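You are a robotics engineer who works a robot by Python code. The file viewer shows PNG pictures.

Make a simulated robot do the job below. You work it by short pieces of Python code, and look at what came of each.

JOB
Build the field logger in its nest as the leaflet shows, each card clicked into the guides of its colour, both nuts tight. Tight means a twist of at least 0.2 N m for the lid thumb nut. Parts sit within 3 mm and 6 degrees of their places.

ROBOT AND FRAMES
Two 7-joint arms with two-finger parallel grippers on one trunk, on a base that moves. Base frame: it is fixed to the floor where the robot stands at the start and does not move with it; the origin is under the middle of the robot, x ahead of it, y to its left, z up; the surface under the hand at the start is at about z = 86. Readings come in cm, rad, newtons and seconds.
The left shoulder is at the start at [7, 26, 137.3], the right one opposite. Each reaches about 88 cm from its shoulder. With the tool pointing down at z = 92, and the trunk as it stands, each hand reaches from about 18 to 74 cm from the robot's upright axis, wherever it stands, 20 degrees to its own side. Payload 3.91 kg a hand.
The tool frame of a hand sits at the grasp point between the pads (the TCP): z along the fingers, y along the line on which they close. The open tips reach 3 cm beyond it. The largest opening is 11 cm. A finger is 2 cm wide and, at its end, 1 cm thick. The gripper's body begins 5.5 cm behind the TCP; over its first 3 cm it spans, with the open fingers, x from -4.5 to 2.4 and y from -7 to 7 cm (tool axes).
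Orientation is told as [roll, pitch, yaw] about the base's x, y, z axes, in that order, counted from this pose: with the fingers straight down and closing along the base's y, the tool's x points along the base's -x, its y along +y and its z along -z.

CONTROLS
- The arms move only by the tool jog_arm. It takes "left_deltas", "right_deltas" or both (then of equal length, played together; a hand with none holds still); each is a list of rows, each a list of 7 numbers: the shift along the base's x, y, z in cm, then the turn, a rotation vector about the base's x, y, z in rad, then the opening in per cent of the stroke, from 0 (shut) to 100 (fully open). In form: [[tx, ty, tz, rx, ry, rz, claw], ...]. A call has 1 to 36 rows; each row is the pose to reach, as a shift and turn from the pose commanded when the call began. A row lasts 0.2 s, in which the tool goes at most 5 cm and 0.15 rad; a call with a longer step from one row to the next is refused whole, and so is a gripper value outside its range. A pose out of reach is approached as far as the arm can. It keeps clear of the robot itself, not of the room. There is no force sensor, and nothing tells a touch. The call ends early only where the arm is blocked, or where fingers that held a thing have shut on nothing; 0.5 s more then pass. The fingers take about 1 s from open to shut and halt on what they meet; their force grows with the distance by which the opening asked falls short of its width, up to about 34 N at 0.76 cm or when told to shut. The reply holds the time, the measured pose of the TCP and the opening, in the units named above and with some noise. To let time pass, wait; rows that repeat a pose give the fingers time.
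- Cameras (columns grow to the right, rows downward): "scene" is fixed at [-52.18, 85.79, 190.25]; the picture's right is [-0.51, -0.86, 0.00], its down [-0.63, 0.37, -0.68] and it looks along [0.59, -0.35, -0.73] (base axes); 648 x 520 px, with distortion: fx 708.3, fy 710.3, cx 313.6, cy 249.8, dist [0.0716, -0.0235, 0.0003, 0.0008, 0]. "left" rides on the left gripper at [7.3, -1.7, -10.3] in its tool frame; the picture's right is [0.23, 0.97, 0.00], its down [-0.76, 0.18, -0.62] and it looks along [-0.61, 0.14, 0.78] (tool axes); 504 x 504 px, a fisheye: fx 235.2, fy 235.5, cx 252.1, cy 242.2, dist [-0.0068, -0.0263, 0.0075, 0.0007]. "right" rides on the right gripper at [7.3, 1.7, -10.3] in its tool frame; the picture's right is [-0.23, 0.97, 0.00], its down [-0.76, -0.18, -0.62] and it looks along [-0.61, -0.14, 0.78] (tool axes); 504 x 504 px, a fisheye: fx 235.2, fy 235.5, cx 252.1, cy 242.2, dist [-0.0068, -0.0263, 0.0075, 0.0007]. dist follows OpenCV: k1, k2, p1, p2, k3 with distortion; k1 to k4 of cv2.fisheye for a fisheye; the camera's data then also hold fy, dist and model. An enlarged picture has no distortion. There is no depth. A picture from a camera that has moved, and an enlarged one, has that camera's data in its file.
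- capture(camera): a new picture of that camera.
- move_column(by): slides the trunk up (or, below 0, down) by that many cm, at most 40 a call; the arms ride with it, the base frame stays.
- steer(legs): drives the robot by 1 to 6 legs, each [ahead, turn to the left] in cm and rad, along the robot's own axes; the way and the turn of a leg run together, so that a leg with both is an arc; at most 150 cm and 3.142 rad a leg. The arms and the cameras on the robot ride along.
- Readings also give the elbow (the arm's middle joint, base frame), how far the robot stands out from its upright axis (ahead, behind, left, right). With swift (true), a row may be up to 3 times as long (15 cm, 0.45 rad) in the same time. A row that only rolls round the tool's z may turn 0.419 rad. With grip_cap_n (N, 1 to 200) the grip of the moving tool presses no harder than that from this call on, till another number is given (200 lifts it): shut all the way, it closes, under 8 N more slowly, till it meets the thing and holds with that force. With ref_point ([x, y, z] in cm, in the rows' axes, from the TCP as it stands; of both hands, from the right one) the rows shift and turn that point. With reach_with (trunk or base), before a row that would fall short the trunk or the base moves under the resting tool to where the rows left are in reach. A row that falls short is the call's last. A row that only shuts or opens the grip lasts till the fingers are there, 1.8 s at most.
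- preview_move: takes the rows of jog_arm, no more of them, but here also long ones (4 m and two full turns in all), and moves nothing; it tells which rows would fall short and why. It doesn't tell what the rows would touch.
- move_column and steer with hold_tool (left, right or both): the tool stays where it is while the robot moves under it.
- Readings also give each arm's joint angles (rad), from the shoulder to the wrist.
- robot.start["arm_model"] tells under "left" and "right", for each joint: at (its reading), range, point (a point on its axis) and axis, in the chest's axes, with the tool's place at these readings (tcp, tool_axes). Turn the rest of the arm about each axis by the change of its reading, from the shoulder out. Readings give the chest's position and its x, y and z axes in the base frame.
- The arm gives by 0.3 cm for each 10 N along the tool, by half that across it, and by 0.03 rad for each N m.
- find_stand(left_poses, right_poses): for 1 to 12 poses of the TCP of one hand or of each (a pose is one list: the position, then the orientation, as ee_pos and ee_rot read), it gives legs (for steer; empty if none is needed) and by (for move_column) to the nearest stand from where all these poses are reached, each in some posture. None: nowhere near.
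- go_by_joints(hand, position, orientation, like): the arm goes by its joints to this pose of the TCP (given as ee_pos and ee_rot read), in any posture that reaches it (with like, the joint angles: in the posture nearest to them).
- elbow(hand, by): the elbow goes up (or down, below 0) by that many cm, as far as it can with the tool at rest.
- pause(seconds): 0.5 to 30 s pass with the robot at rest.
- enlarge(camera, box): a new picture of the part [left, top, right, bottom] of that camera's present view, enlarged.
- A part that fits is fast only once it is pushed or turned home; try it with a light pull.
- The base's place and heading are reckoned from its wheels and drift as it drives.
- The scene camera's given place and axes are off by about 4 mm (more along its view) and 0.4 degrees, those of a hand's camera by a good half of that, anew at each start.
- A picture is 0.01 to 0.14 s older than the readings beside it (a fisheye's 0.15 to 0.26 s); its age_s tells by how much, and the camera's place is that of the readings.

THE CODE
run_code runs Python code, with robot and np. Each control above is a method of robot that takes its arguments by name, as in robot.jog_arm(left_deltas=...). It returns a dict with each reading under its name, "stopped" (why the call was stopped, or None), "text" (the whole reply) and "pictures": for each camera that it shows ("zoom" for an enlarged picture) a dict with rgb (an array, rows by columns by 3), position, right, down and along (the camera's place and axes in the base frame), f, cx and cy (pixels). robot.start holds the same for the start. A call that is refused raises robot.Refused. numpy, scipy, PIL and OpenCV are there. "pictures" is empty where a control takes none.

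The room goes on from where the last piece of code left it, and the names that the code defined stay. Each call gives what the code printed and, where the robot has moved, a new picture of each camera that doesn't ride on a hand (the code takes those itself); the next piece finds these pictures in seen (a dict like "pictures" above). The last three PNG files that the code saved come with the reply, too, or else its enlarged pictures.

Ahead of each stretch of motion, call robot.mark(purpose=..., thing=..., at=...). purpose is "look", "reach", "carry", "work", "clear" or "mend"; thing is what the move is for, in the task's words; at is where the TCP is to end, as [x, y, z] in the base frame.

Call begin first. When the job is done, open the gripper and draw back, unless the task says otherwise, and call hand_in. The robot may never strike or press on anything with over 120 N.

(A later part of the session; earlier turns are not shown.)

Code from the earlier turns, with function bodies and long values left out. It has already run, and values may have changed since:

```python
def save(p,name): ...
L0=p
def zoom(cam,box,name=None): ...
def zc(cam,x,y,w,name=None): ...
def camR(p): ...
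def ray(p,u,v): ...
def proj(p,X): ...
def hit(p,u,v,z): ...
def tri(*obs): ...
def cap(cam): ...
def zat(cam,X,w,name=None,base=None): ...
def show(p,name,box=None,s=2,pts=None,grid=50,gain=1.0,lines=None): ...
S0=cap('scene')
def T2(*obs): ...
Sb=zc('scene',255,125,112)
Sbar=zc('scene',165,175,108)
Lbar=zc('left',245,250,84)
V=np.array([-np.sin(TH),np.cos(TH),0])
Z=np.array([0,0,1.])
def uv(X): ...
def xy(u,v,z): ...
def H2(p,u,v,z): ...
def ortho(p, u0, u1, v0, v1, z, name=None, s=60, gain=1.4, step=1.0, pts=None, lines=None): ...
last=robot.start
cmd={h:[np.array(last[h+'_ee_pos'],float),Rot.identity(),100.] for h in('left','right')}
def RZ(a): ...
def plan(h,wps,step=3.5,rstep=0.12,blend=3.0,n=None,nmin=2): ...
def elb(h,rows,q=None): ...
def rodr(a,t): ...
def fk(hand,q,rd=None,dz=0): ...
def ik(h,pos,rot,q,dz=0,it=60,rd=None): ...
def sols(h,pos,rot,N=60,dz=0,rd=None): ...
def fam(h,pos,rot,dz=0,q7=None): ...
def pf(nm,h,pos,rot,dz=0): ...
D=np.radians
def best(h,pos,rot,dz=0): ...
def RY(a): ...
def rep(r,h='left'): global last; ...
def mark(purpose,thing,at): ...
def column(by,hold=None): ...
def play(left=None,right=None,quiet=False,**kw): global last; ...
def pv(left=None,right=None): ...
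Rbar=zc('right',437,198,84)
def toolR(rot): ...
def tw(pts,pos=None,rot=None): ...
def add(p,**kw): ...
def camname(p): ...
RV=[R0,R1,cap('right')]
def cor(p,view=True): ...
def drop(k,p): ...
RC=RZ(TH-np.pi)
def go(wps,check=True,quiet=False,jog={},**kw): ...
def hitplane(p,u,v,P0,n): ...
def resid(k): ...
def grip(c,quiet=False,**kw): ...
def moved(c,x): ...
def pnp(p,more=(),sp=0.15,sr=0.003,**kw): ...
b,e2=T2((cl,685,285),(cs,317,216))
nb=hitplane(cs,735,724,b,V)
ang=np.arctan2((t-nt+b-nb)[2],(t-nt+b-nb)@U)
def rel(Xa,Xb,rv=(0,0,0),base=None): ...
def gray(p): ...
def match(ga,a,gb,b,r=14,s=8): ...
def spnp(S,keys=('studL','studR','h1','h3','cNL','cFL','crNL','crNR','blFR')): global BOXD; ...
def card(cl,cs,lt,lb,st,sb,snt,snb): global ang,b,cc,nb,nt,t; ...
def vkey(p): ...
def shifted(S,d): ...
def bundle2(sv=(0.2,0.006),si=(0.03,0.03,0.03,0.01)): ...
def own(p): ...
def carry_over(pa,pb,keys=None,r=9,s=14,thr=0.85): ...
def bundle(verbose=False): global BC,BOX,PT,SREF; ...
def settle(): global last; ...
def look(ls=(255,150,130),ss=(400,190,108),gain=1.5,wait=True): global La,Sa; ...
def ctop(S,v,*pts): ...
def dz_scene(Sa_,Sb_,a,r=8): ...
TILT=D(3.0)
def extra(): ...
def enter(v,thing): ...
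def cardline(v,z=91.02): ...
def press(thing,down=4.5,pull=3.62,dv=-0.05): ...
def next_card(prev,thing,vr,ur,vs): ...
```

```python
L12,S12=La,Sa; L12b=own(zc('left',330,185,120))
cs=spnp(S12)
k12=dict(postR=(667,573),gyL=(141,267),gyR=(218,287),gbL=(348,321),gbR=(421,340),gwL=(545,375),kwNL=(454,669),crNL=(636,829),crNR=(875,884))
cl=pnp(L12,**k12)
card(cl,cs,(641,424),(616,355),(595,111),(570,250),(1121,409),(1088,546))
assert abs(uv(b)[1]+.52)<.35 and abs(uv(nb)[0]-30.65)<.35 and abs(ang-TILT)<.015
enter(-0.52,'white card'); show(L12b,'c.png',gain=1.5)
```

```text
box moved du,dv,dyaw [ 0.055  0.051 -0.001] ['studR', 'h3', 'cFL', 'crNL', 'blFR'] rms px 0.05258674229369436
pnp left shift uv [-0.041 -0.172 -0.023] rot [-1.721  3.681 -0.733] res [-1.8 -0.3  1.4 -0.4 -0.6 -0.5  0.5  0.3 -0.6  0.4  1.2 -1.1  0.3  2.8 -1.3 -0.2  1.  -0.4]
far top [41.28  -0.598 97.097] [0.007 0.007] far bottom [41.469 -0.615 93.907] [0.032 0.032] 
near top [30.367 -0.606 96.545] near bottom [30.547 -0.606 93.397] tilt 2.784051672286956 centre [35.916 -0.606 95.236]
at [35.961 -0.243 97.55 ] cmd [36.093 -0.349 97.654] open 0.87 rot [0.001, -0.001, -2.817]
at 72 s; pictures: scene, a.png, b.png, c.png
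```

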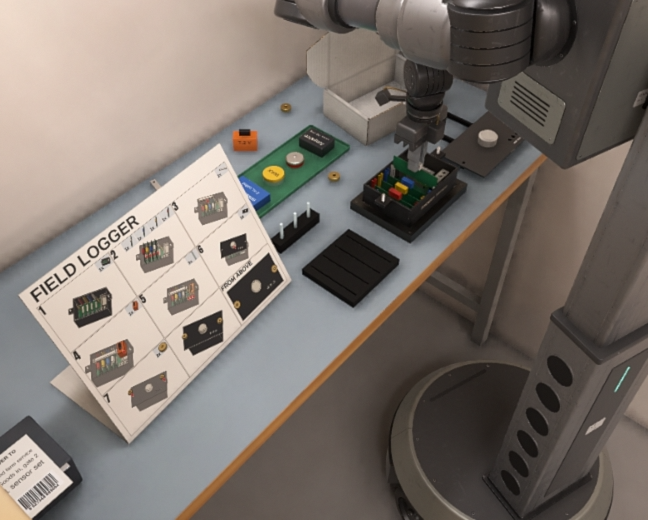

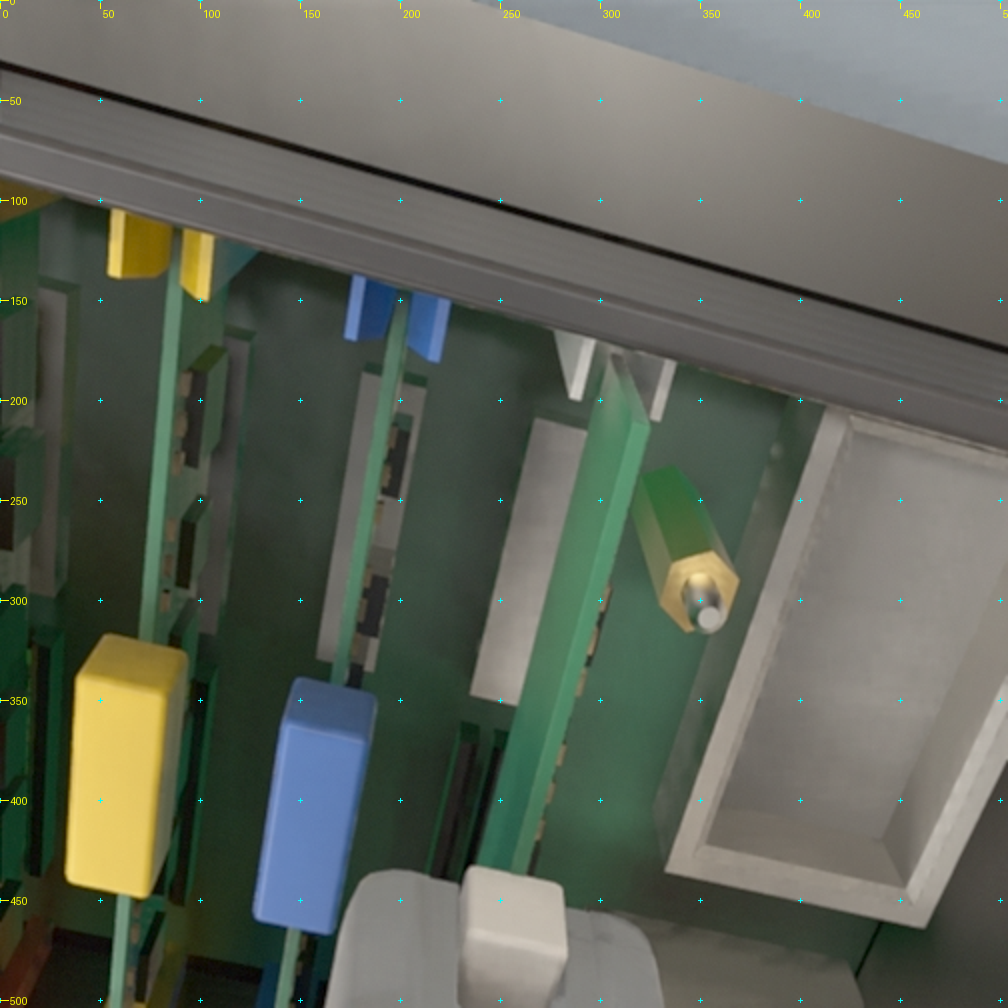

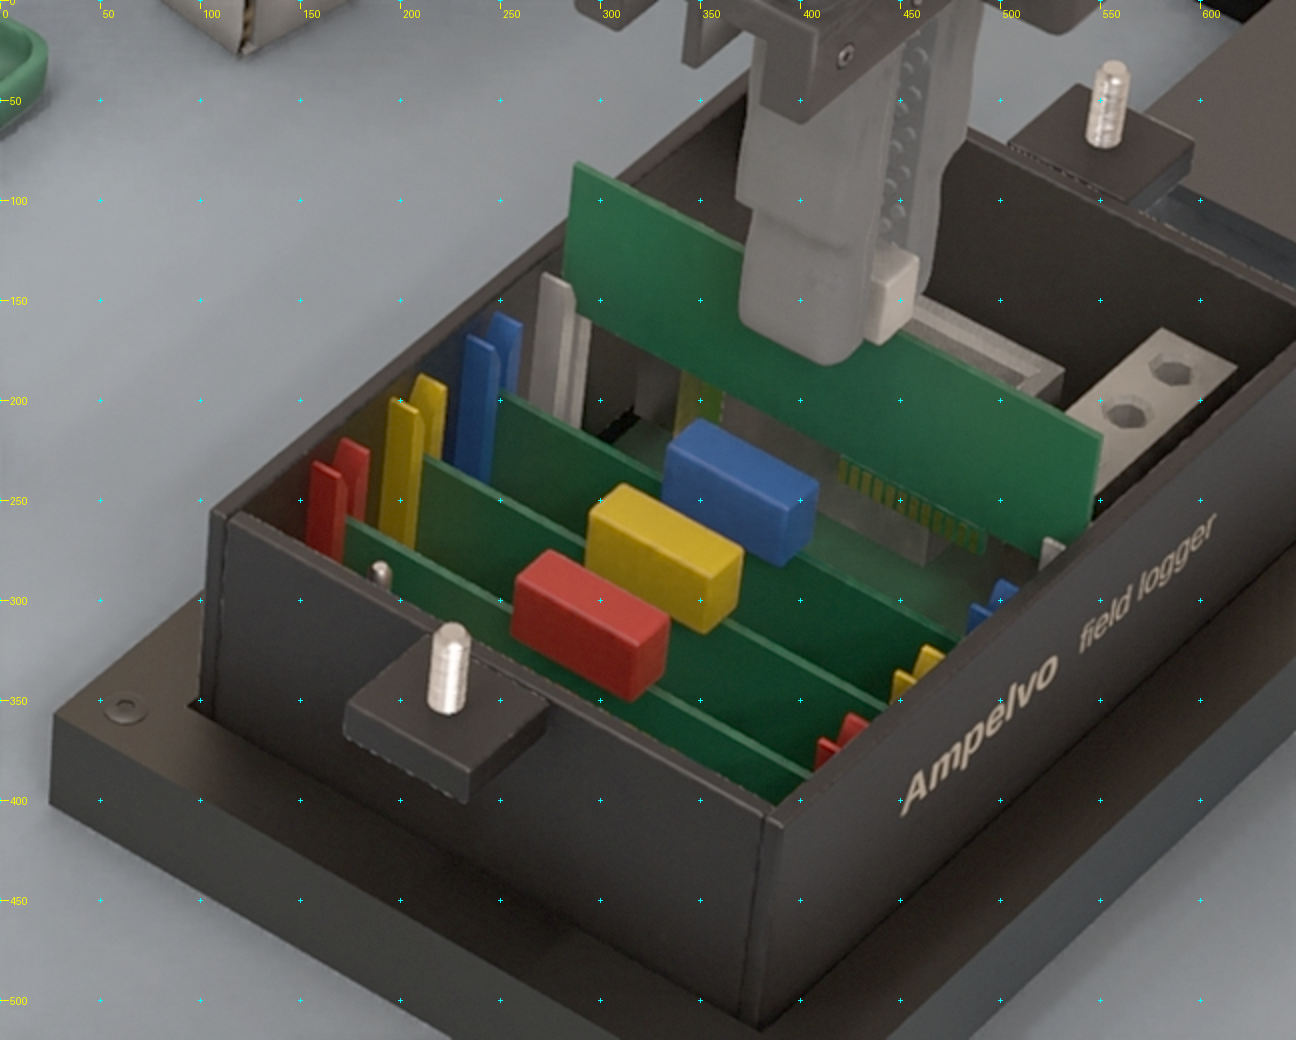

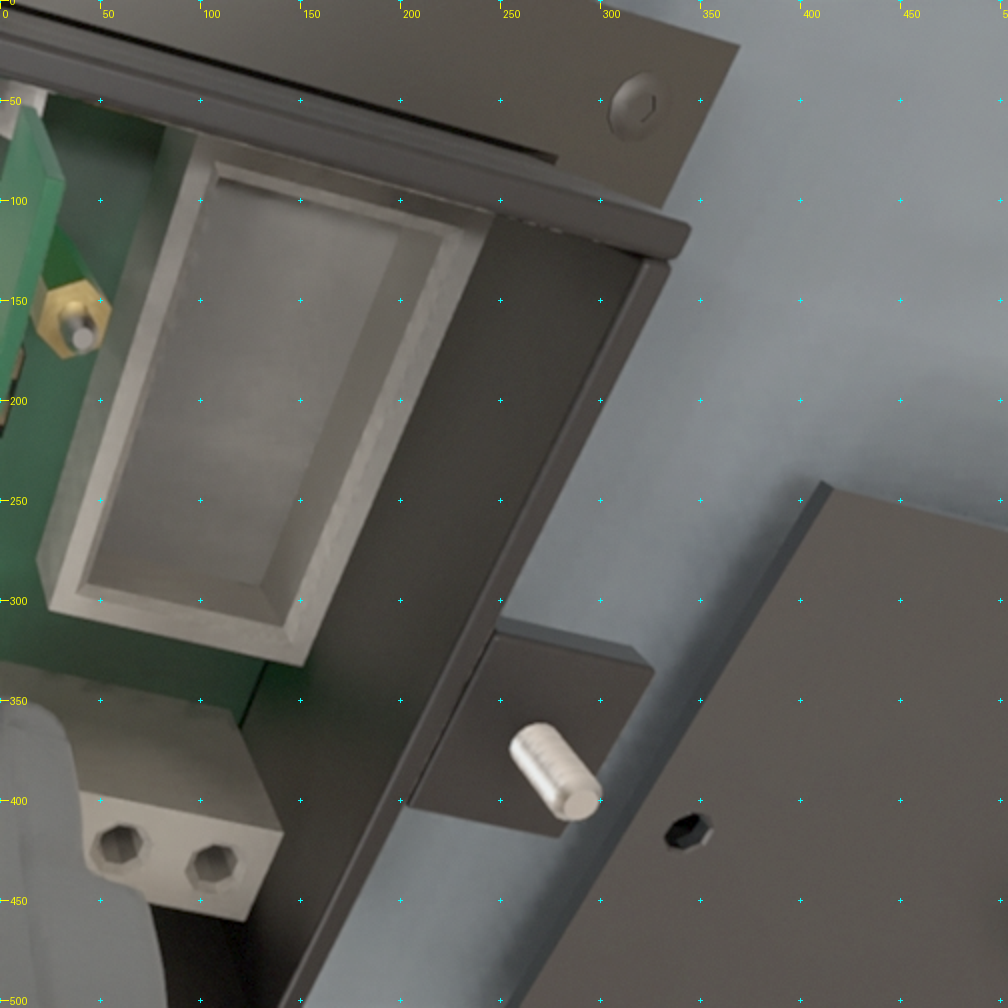

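```python
ctop(Sa,-.52,(577,162),(1101,435))
press('white card'); cardline(-.52)
```

```text
box moved du,dv,dyaw [ 0.053  0.054 -0.   ] ['studR', 'h3', 'cFL', 'crNR', 'blFR'] rms px 0.10536365552762093
card top [41.362 -0.52  94.657]
card top [30.422 -0.52  94.678]
at [35.964 -0.423 93.84 ] cmd [36.113 -0.399 94.034] open 0.87 rot [-0.003, -0.001, -2.817]
box moved du,dv,dyaw [ 0.059  0.052 -0.001] ['h1', 'h3', 'cFL', 'crNL', 'crNR', 'blFR'] rms px 0.19881409097666272
at 76 s; pictures: scene, a.png, b.png
```

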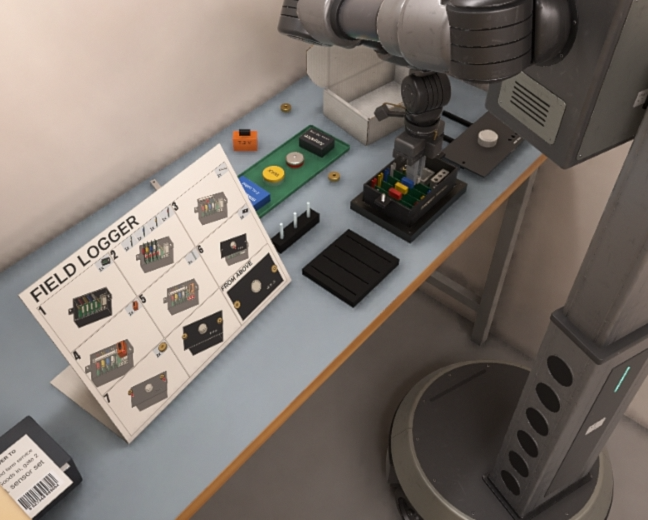

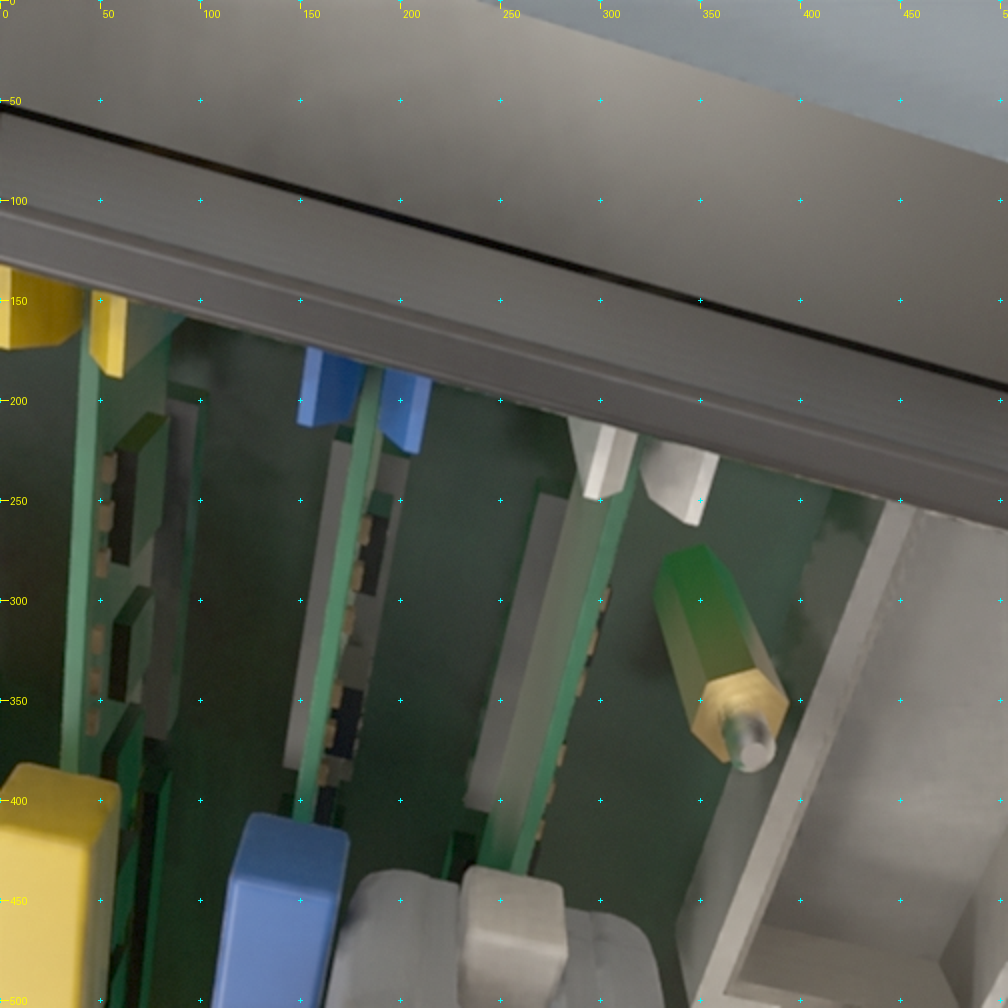

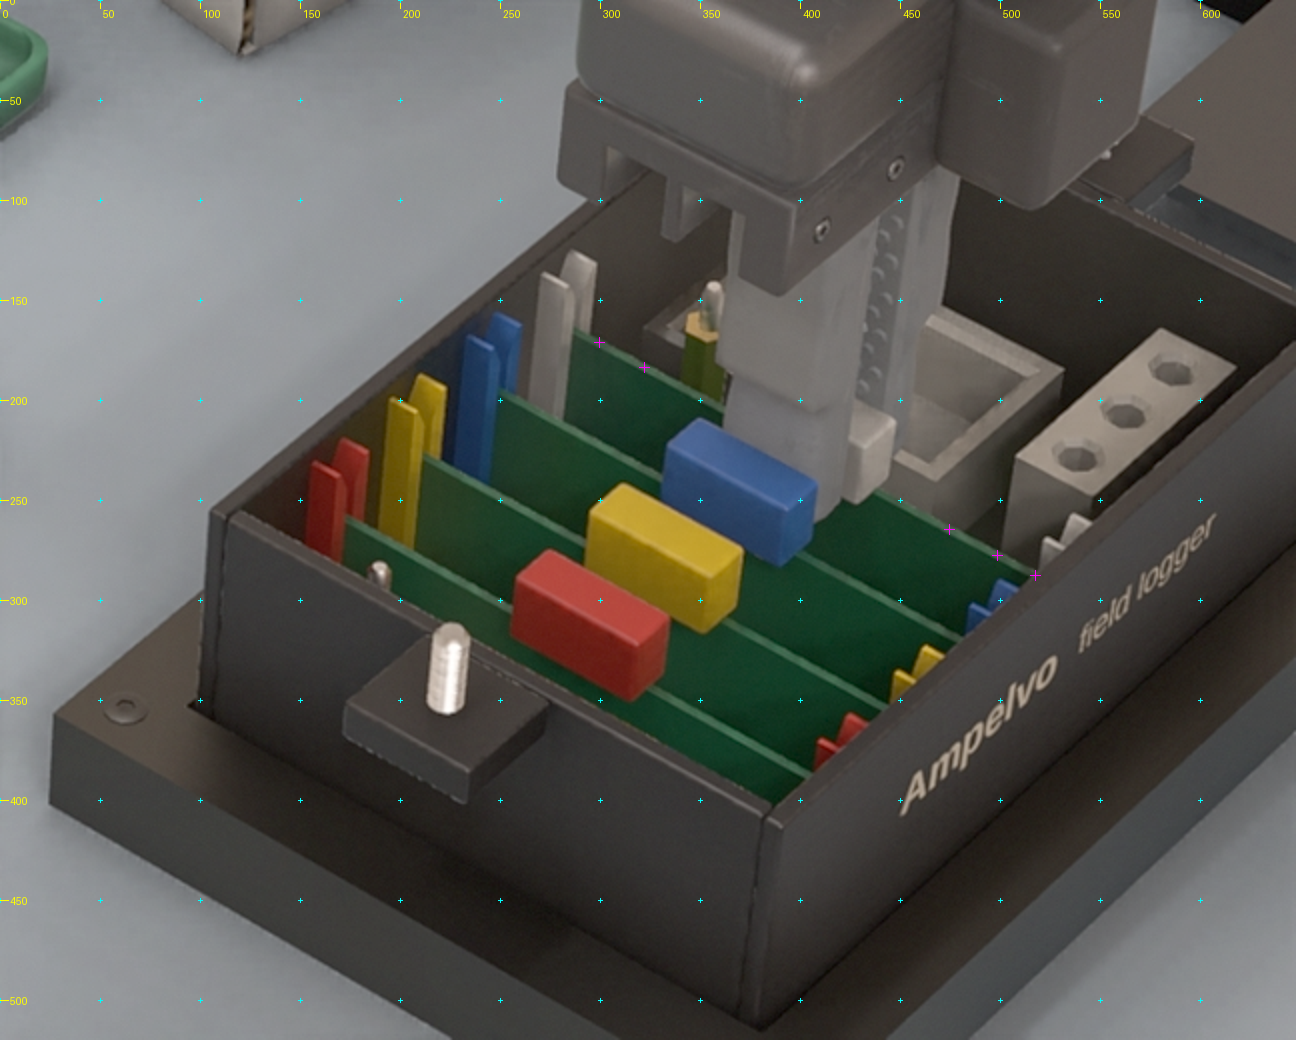

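```python
cRb,cLb,cSb=cor(Rbar),cor(Lbar),cor(Sbar)
hf,e=T2((cSb,511,602),(cLb,488,664),(cRb,331,663)); print('far hole',uv(hf),e)
hn=H2(cRb,391,503,hf[2]); hf2=H2(cRb,331,663,hf[2]); print('near hole',uv(hn),np.linalg.norm(hn-hf2),np.degrees(np.arctan2(*(hf2-hn)[[1,0]])))
print('thickness',uv(H2(cSb,465,593,86.7)),uv(H2(cSb,469,622,86.0)))
print('leaf corner',uv(tri((cor(S0),219,144),(cor(L0),221.5,249))[0]), 'wall',uv(H2(cor(Sb),0,750,86)),uv(H2(cor(Sb),1160,0,86)))
BARC=hf+(hn-hf2)/2; BYAW=np.arctan2(*(hf2-hn)[[1,0]])
LA,LB=xy(54.1,35.5,113.3),xy(50.8,76.7,113.3)
def segd(a,b_,c,d):
    A=a+np.linspace(0,1,40)[:,None]*(b_-a); B=c+np.linspace(0,1,60)[:,None]*(d-c); return np.linalg.norm(A[:,None]-B[None],axis=2).min()
def clear_leaf(P): return min(segd(P[i],P[j],LA,LB) for i,j in((1,3),(3,4),(4,6)))
for dz in(0,-5,-9,-13):
  for tl in(0,.12,.25):
    rot=RZ(BYAW)*RY(-tl); pos=BARC*[1,1,0]+Z*86.2+rot.apply([0,0,2.95])
    for q,m,e in fam('left',pos,rot,dz,q7=2):
        if q[2]<-1.2 and q[4]<0: print(dz,tl,q,round(m,2),e,round(clear_leaf(fk('left',q,dz=dz)[0]),1))
```

```text
far hole [80.558 33.038 87.019] [0.096 0.085 0.163]
near hole [71.403 35.551 87.019] 9.703104315593118 4.088356089315572
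thickness [81.567 33.306 86.7  ] [81.6   33.336 86.   ]
leaf corner [ 54.628  35.061 112.151] wall [83.389 17.301 86.   ] [ 83.395 -17.57   86.   ]
0 0.25 [ 1.072  0.607 -1.861  0.379 -0.679  0.322  1.673] 0.34 [ 47.89   31.564 126.369] 8.6
0 0.25 [ 1.128  0.637 -2.116  0.512 -0.528  0.373  1.912] 0.45 [ 48.152  32.763 127.658] 8.6
0 0.25 [ 1.192  0.632 -2.411  0.6   -0.326  0.419  2.176] 0.15 [ 48.657  32.927 128.942] 8.7
-5 0.12 [ 1.191  0.525 -2.11   0.252 -0.84   0.554  1.715] 0.22 [ 49.65   28.366 123.695] 9.8
-5 0.12 [ 1.249  0.592 -2.222  0.454 -0.731  0.524  1.878] 0.34 [ 49.888  30.794 125.647] 9.8
-5 0.12 [ 1.327  0.608 -2.506  0.612 -0.491  0.571  2.159] 0.06 [ 50.272  31.764 127.628] 10.1
-5 0.25 [ 1.069  0.765 -1.401  0.631 -0.924 -0.031  1.454] 0.54 [ 47.227  36.908 124.121] 7.3
-5 0.25 [ 1.185  0.778 -1.804  0.727 -0.772  0.144  1.713] 0.69 [ 47.959  37.084 126.218] 8.3
-5 0.25 [ 1.28   0.767 -2.111  0.795 -0.613  0.245  1.921] 0.45 [ 48.647  36.775 127.946] 8.9
-5 0.25 [ 1.376  0.727 -2.449  0.857 -0.397  0.324  2.166] 0.12 [ 49.526  35.775 129.756] 9.3
-9 0 [ 1.331  0.512 -2.563  0.387 -0.693  0.824  2.04 ] 0.0 [ 50.898  28.338 123.262] 10.2
-9 0.12 [ 1.229  0.602 -1.592  0.279 -1.121  0.152  1.36 ] 0.24 [ 50.319  30.469 122.726] 8.8
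-9 0.12 [ 1.293  0.674 -1.901  0.531 -0.984  0.298  1.646] 0.48 [ 50.061  33.113 124.242] 8.9
-9 0.12 [ 1.373  0.689 -2.189  0.671 -0.809  0.412  1.876] 0.38 [ 50.258  33.872 126.009] 9.6
-9 0.12 [ 1.467  0.667 -2.528  0.788 -0.548  0.51   2.152] 0.04 [ 50.733  33.62  128.094] 10.3
-9 0.25 [ 1.12   0.846 -1.381  0.795 -1.004 -0.092  1.522] 0.46 [ 46.875  39.459 122.425] 6.4
-9 0.25 [ 1.269  0.853 -1.795  0.873 -0.846  0.088  1.743] 0.62 [ 47.747  39.368 125.088] 7.9
-9 0.25 [ 1.388  0.833 -2.118  0.934 -0.684  0.197  1.93 ] 0.45 [ 48.528  38.795 127.236] 8.7
-9 0.25 [ 1.506  0.776 -2.482  0.99  -0.455  0.29   2.162] 0.08 [ 49.563  37.325 129.522] 9.3
-13 0 [ 1.411  0.547 -2.385  0.423 -0.95   0.708  1.814] 0.18 [ 51.534  28.987 122.266] 9.8
-13 0 [ 1.492  0.583 -2.561  0.617 -0.748  0.723  2.039] 0.0 [ 51.625  30.596 124.663] 10.3
-13 0.12 [ 1.276  0.733 -1.479  0.549 -1.21  -0.006  1.443] 0.26 [ 49.689  35.056 121.311] 6.7
-13 0.12 [ 1.381  0.753 -1.871  0.693 -1.059  0.222  1.677] 0.41 [ 49.878  35.716 123.335] 8.0
-13 0.12 [ 1.48   0.747 -2.186  0.801 -0.88   0.364  1.881] 0.38 [ 50.177  35.758 125.363] 9.1
-13 0.12 [ 1.575  0.715 -2.497  0.894 -0.652  0.468  2.103] 0.07 [ 50.603  35.141 127.468] 10.0
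-13 0.25 [ 1.181  0.902 -1.368  0.906 -1.087 -0.126  1.576] 0.38 [ 46.645  41.11  120.58 ] 5.3
-13 0.25 [ 1.354  0.907 -1.79   0.978 -0.924  0.054  1.768] 0.54 [ 47.449  40.981 123.622] 7.1
-13 0.25 [ 1.491  0.881 -2.126  1.034 -0.759  0.171  1.936] 0.44 [ 48.212  40.271 126.095] 8.3
-13 0.25 [ 1.628  0.812 -2.515  1.091 -0.514  0.277  2.16 ] 0.05 [ 49.278  38.524 128.883] 9.1
at 76 s; pictures: none, as the robot has not moved
```

```python
hf=H2(cLb,488,664,86.72); BARC=hf+(hn-hf2)/2; print(uv(BARC),uv(H2(cRb,331,663,86.72)),uv(H2(cSb,511,602,86.72)),uv(hf))
RB=RZ(BYAW)*RY(-0.1); PB=BARC*[1,1,0]+Z*86.22+RB.apply([0,0,2.92])
p0=cmd['left'][0]
wp=[(p0+xy(0,-0.06,2.2),RC,11),(p0+xy(0,0,6),RC,12),(xy(54,12,106),RZ(D(270)),25),(xy(68,22,104),RZ(D(345))*RY(-.08),25),(PB+Z*11,RB,25)]
rows=plan('left',wp,step=3.8,rstep=0.135,blend=4); print(len(rows)); pv(rows)
for (q,e,er),rw in list(zip(elb('left',rows),rows))[::-1][::3][::-1]: print(uv(p0+rw[:3]),q,uv(e),round(er,2),round(clear_leaf(fk('left',q)[0]),1))
```

```text
[76.042 34.174 86.72 ] [81.125 33.336 86.72 ] [80.73  32.932 86.72 ] [80.739 32.962 86.72 ]
27
preview: every row is in reach
[ 37.193   0.35  100.394] [ 1.412  0.237 -2.045  2.098 -1.196 -0.382  0.656] [ 51.702  16.609 135.485] 0.0 29.2
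[ 42.837   4.262 102.277] [ 1.469  0.424 -2.016  2.078 -1.181 -0.308  0.837] [ 52.532  23.52  137.859] 0.0 27.4
[ 48.48    8.174 104.159] [ 1.521  0.581 -1.988  2.004 -1.178 -0.216  1.005] [ 52.123  29.342 139.897] 0.0 26.9
[ 53.977  11.993 105.789] [ 1.558  0.696 -1.962  1.881 -1.187 -0.124  1.172] [ 51.181  33.522 141.24 ] 0.0 24.1
[ 58.292  15.066 105.387] [ 1.539  0.767 -1.936  1.741 -1.162 -0.089  1.361] [ 50.282  36.058 140.762] 0.0 21.1
[ 62.492  18.065 104.787] [ 1.508  0.806 -1.904  1.58  -1.138 -0.056  1.565] [ 49.673  37.426 140.028] 0.0 19.2
[ 66.694  21.075 104.183] [ 1.473  0.813 -1.867  1.39  -1.122 -0.018  1.774] [ 49.484  37.675 139.157] 0.0 18.6
[ 71.942  28.221 102.032] [ 1.414  0.801 -1.875  1.039 -1.062  0.096  1.768] [ 49.412  37.33  137.449] 0.0 18.1
[ 75.759  34.247 100.125] [ 1.343  0.672 -1.96   0.543 -1.012  0.339  1.667] [ 50.436  32.981 134.573] 0.0 18.7
at 76 s; pictures: scene
```

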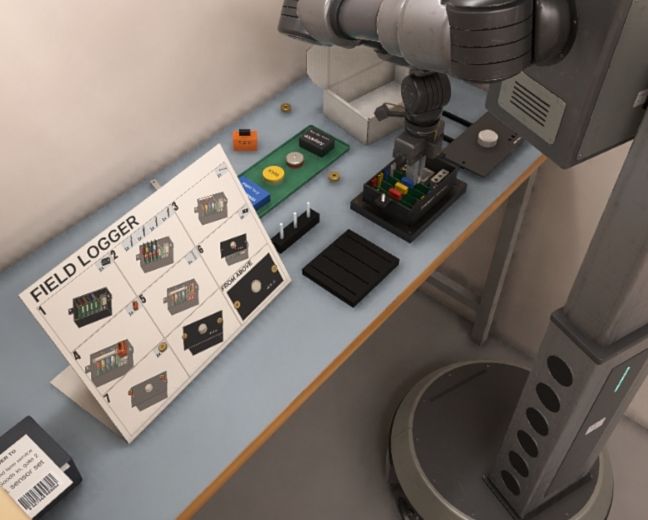

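```python
mark('clear','white card',cmd['left'][0]+Z*4)
play([[*xy(0,-0.08,-0.15),0,0,0,11.5]]*2,quiet=True); print(last['left_opening'])
mark('reach','bar',PB)
wp[0]=(cmd['left'][0]+xy(0,-0.03,2.2),RC,11.5)
go(wp,step=3.8,rstep=0.135,blend=4)
look(ls=(260,160,130),ss=(400,185,108),gain=1.3); L13,S13=La,Sa; L13w=own(cap('left')); show(L13w,'c.png',s=1.5)
L13bat=own(zat('left',xy(75.6,10,89),60,base=L13w))
```

```text
1.28
stopped None | t 82.4 | uv [75.736 34.298 99.98 ] cmd [ 75.759  34.247 100.125] rot [-0.005, -0.098, 0.069] cmd [ 0.    -0.1    0.071] open 2.58
   q [1.342, 0.663, -1.97, 0.527, -1.014, 0.353, 1.66] elbow [ 50.551  32.676 134.47 ] chest [0.06, -0.06, 142.96]
    left joints allow a turn about the tool's z of [5.061, -1.571]
at [75.742 34.348 99.94 ] cmd [ 75.759  34.247 100.125] open 2.58 rot [-0.001, -0.1, 0.069]
at 83 s; pictures: scene, a.png, b.png, c.png
```

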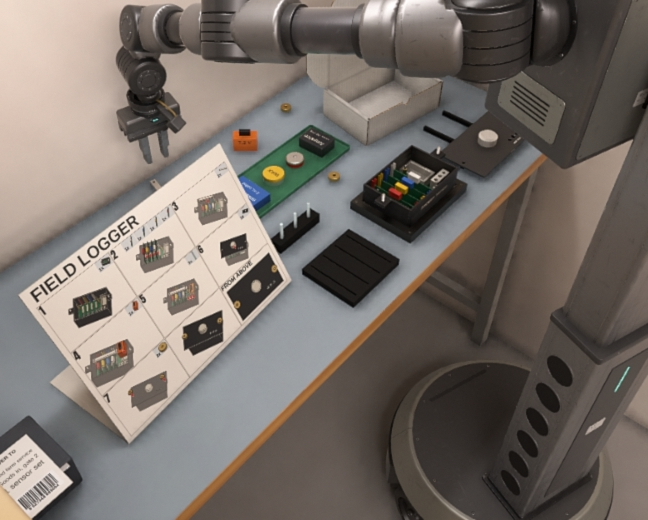

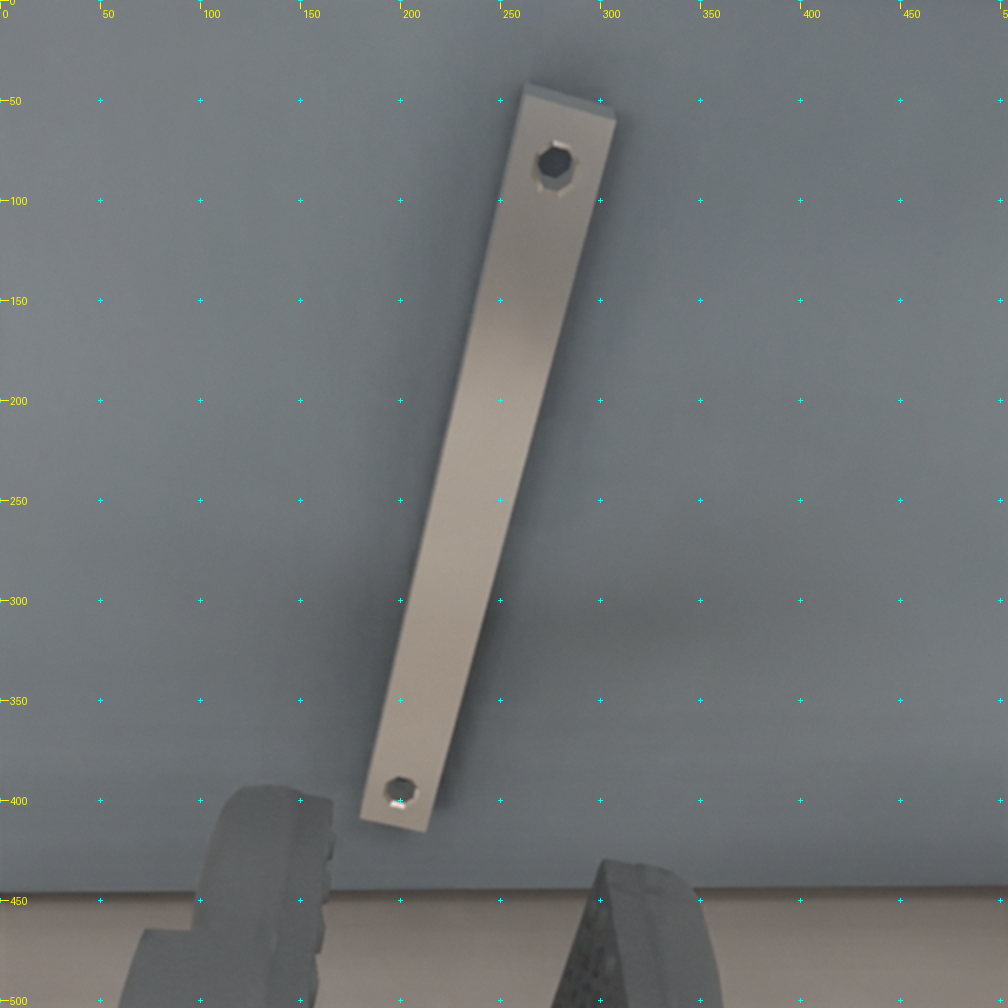

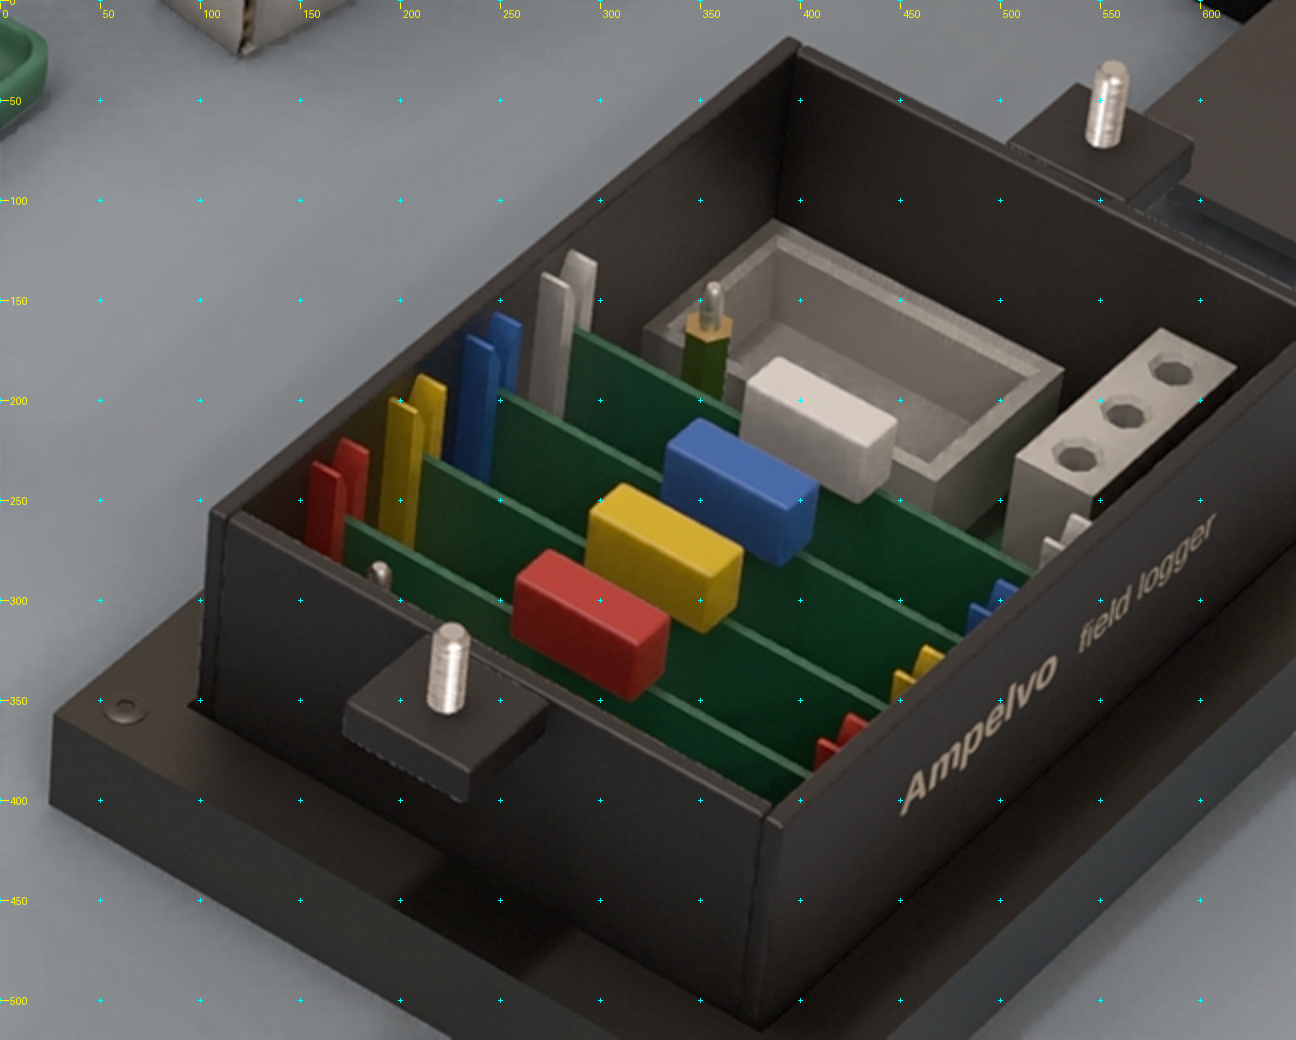

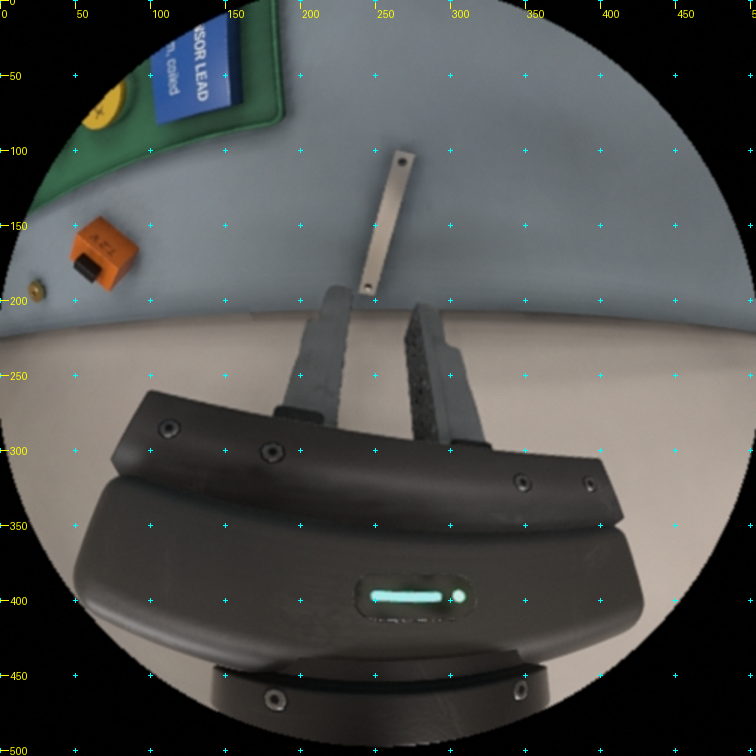

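```python
c=cor(L13); hn,hf=H2(c,556,172,86.72),H2(c,401,794,86.72); print(uv(hn),uv(hf),np.linalg.norm(hn-hf),uv((hn+hf)/2),np.degrees(np.arctan2(*(hf-hn)[[1,0]])))
Cn=[H2(c,*a,86.72) for a in((522,95),(616,122),(360,818),(427,833))]; print('w',np.linalg.norm(Cn[0]-Cn[1]),np.linalg.norm(Cn[2]-Cn[3]),'l',np.linalg.norm(Cn[0]-Cn[2]))
print(uv(T2((c,401,794),(cSb,511,602))[0]))
mark('reach','bar',PB); column(-9)
look(ls=(260,160,160),ss=(170,130,160),gain=1.3); L14,S14=La,Sa
print('clear',clear_leaf(fk('left',last['left_joint angles'])[0]))
Rw=cap('right'); RV.append(Rw); show(Rw,'c.png',s=1.5)
```

```text
[71.758 35.42  86.72 ] [81.198 32.95  86.72 ] 9.75784960204045 [76.478 34.185 86.72 ] 3.8887414818808184
w 1.2615597840643347 1.2426784850196217 l 11.138296711235826
[81.136 32.851 86.524]
stopped None | t 84.6 | uv [75.714 34.263 91.04 ] cmd [75.759 34.247 91.125] rot [-0.001, -0.1, 0.069] cmd [ 0.    -0.1    0.071] open 2.58
   q [1.347, 0.661, -1.986, 0.532, -1.005, 0.361, 1.67] elbow [ 50.687  32.514 125.76 ] chest [-0.14, -0.07, 133.84]
at [75.888 34.342 91.04 ] cmd [75.759 34.247 91.125] open 2.58 rot [-0.001, -0.1, 0.069]
clear 10.657360524705602
at 85 s; pictures: scene, a.png, b.png, c.png
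```

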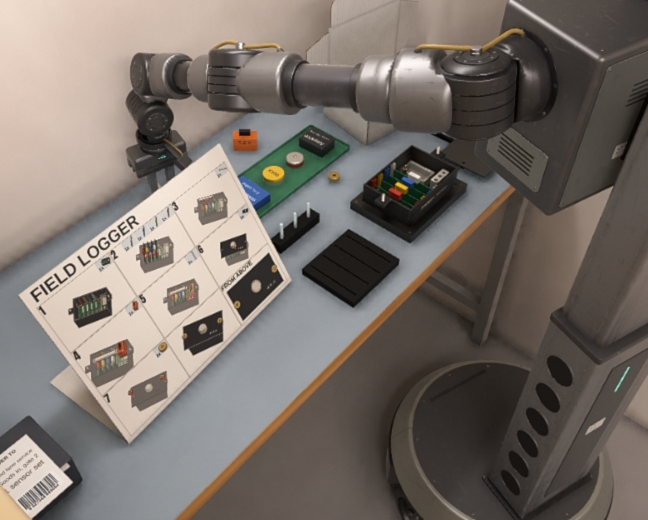

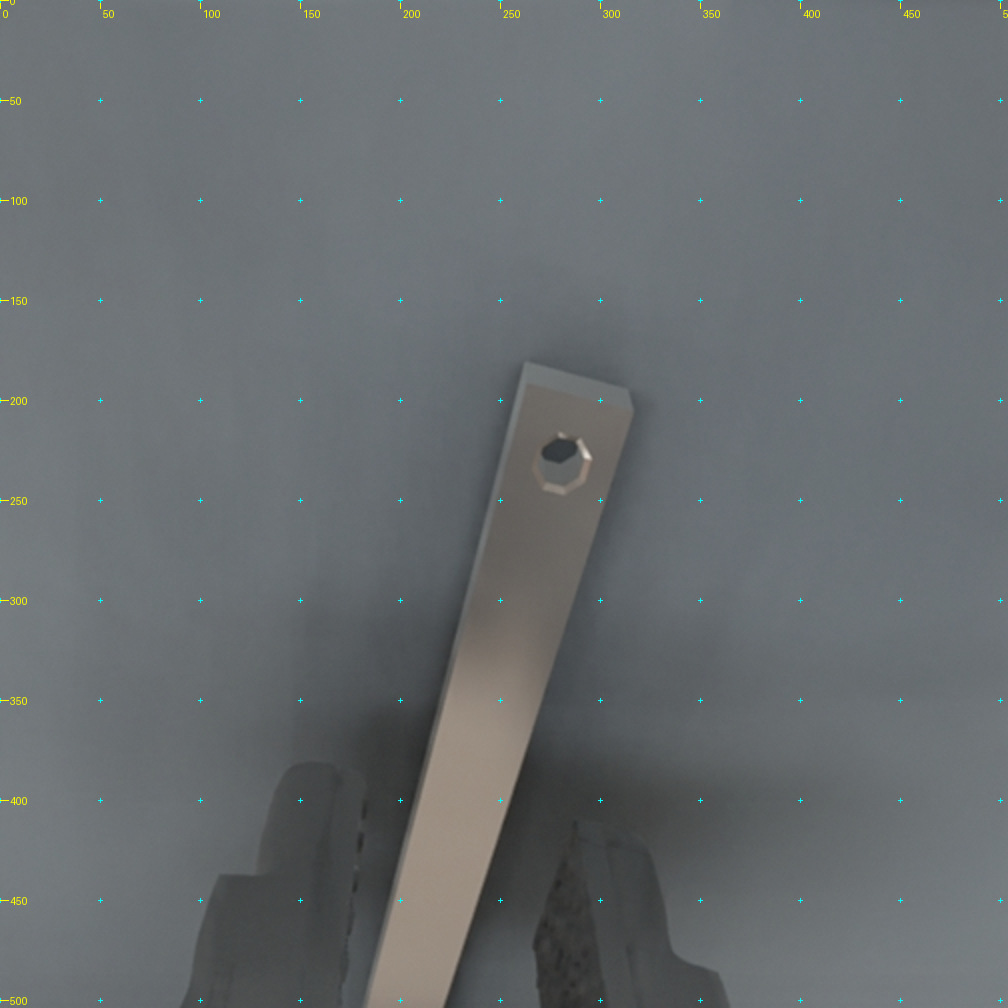

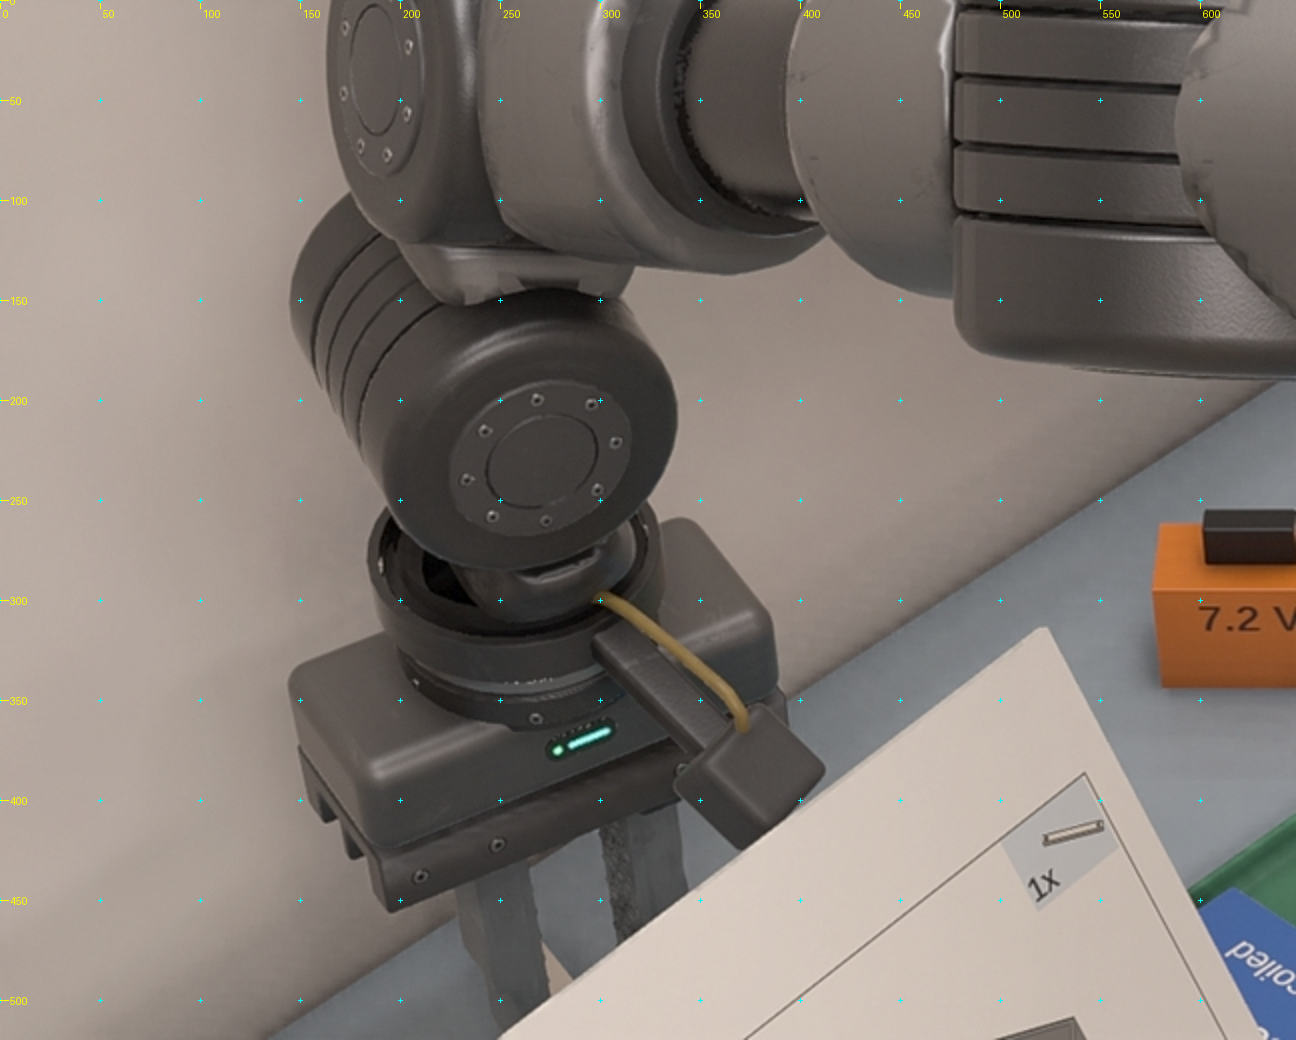

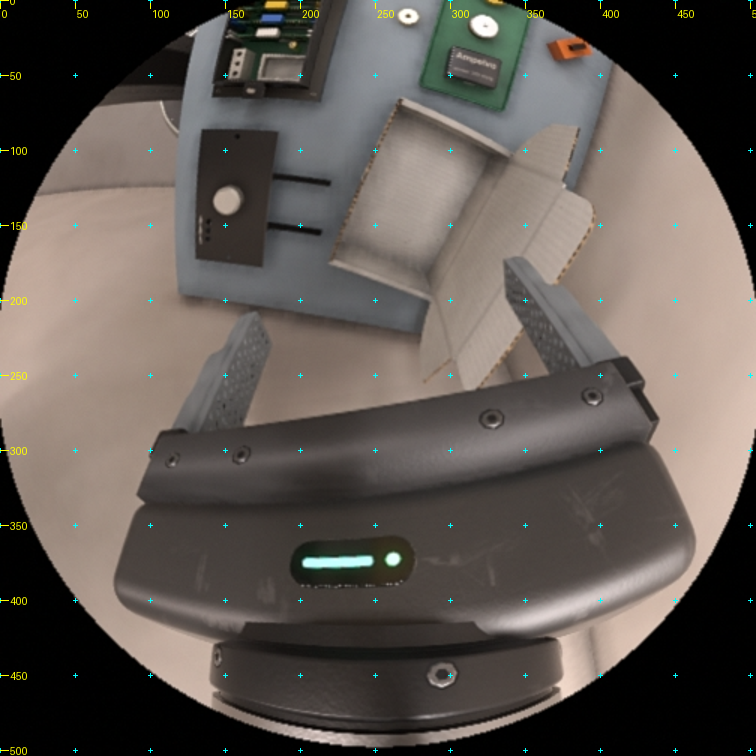

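```python
L14b=own(zc('left',255,200,150)); show(L14b,'a.png',gain=1.6)
```

```text
at 85 s; pictures: a.png
```

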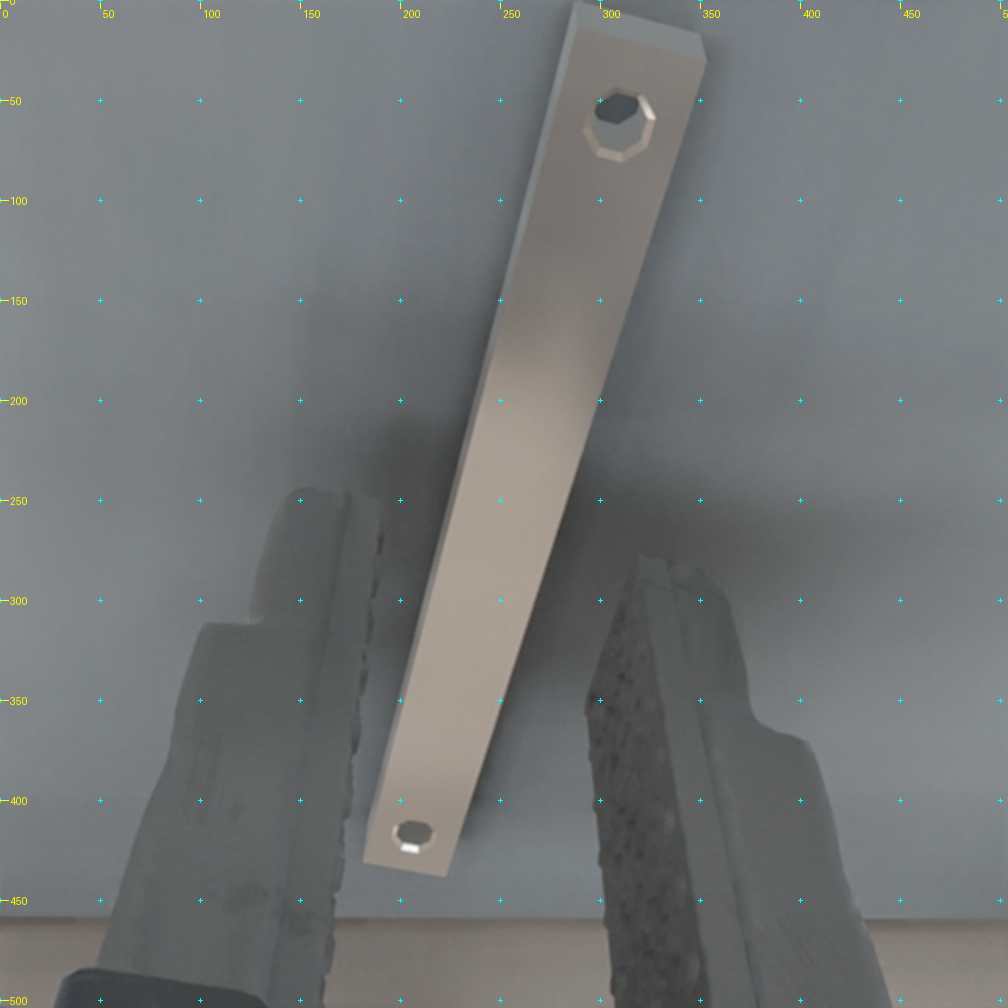

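```python
c=cor(L14b); c13=cor(L13)
print(T2((c,619,124),(c13,556,172)),T2((c,413,837),(c13,401,794)))
for z in(86.7,86.8,86.9,87):
    hn,hf=H2(c,619,124,z),H2(c,413,837,z); print(z,uv((hn+hf)/2),np.linalg.norm(hn-hf),np.degrees(np.arctan2(*(hf-hn)[[1,0]])),'w',np.linalg.norm(H2(c,576,26,z)-H2(c,707,61,z)))
# thickness from the near end face
c=cor(L14); top=H2(c,527,384,86.85); ax=(hf-hn)/np.linalg.norm(hf-hn); print('bottom edge',hitplane(c,525,361,top,ax))
# fingertips in the tool frame
c=cor(L14b); Rt=L14b['Rt']
for zt in(2.8,2.9,3.0):
    print(zt,[(hitplane(c,*a,L14b['tcp']+Rt[:,2]*zt,Rt[:,2])-L14b['tcp'])@Rt for a in((384,500),(640,555),(586,700))])
```

```text
(array([56.896, 56.476, 85.986]), array([0.005, 0.005])) (array([66.497, 57.04 , 86.728]), array([0.029, 0.029]))
86.7 [76.443 34.143 86.7  ] 9.863847397493192 3.8354446813945655 w 1.2300292985840382
86.8 [76.376 34.146 86.8  ] 9.791775882217818 3.835444681394551 w 1.221041925624013
86.9 [76.308 34.149 86.9  ] 9.719704366942427 3.835444681394586 w 1.2120545526639812
87 [76.24  34.153 87.   ] 9.647632851667046 3.8354446813945318 w 1.2030671797039556
bottom edge [56.003 55.689 85.976]
2.8 [array([ 0.979, -1.377,  2.8  ]), array([0.977, 1.335, 2.8  ]), array([-0.914,  1.289,  2.8  ])]
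2.9 [array([ 0.929, -1.374,  2.9  ]), array([0.927, 1.36 , 2.9  ]), array([-0.979,  1.313,  2.9  ])]
3.0 [array([ 0.879, -1.37 ,  3.   ]), array([0.876, 1.384, 3.   ]), array([-1.044,  1.337,  3.   ])]
at 85 s; pictures: none, as the robot has not moved
```

```python
TIP=2.87
RB=RZ(D(3.9))*RY(-0.1); PB=xy(76.28,34.15,86.30)+RB.apply([0,0,TIP])
mark('reach','bar',PB)
go([(PB+Z*1.0,RB,22),(PB,RB,22)],step=0.8,blend=0.4,quiet=True); grip(0)
look(ls=(255,200,150),ss=(170,150,160),wait=False); L15=La
```

```text
stopped None | t 87.0 | uv [75.98  34.332 89.15 ] cmd [76.003 34.222 89.156] rot [-0.001, -0.1, 0.069] cmd [-0.    -0.1    0.068] open 1.13
   q [1.293, 0.585, -2.068, 0.38, -0.951, 0.478, 1.674] elbow [ 50.423  29.997 123.47 ] chest [-0.02, 0.04, 133.91]
    left joints allow a turn about the tool's z of [5.061, -1.396]
at 87 s; pictures: scene, a.png, b.png
```

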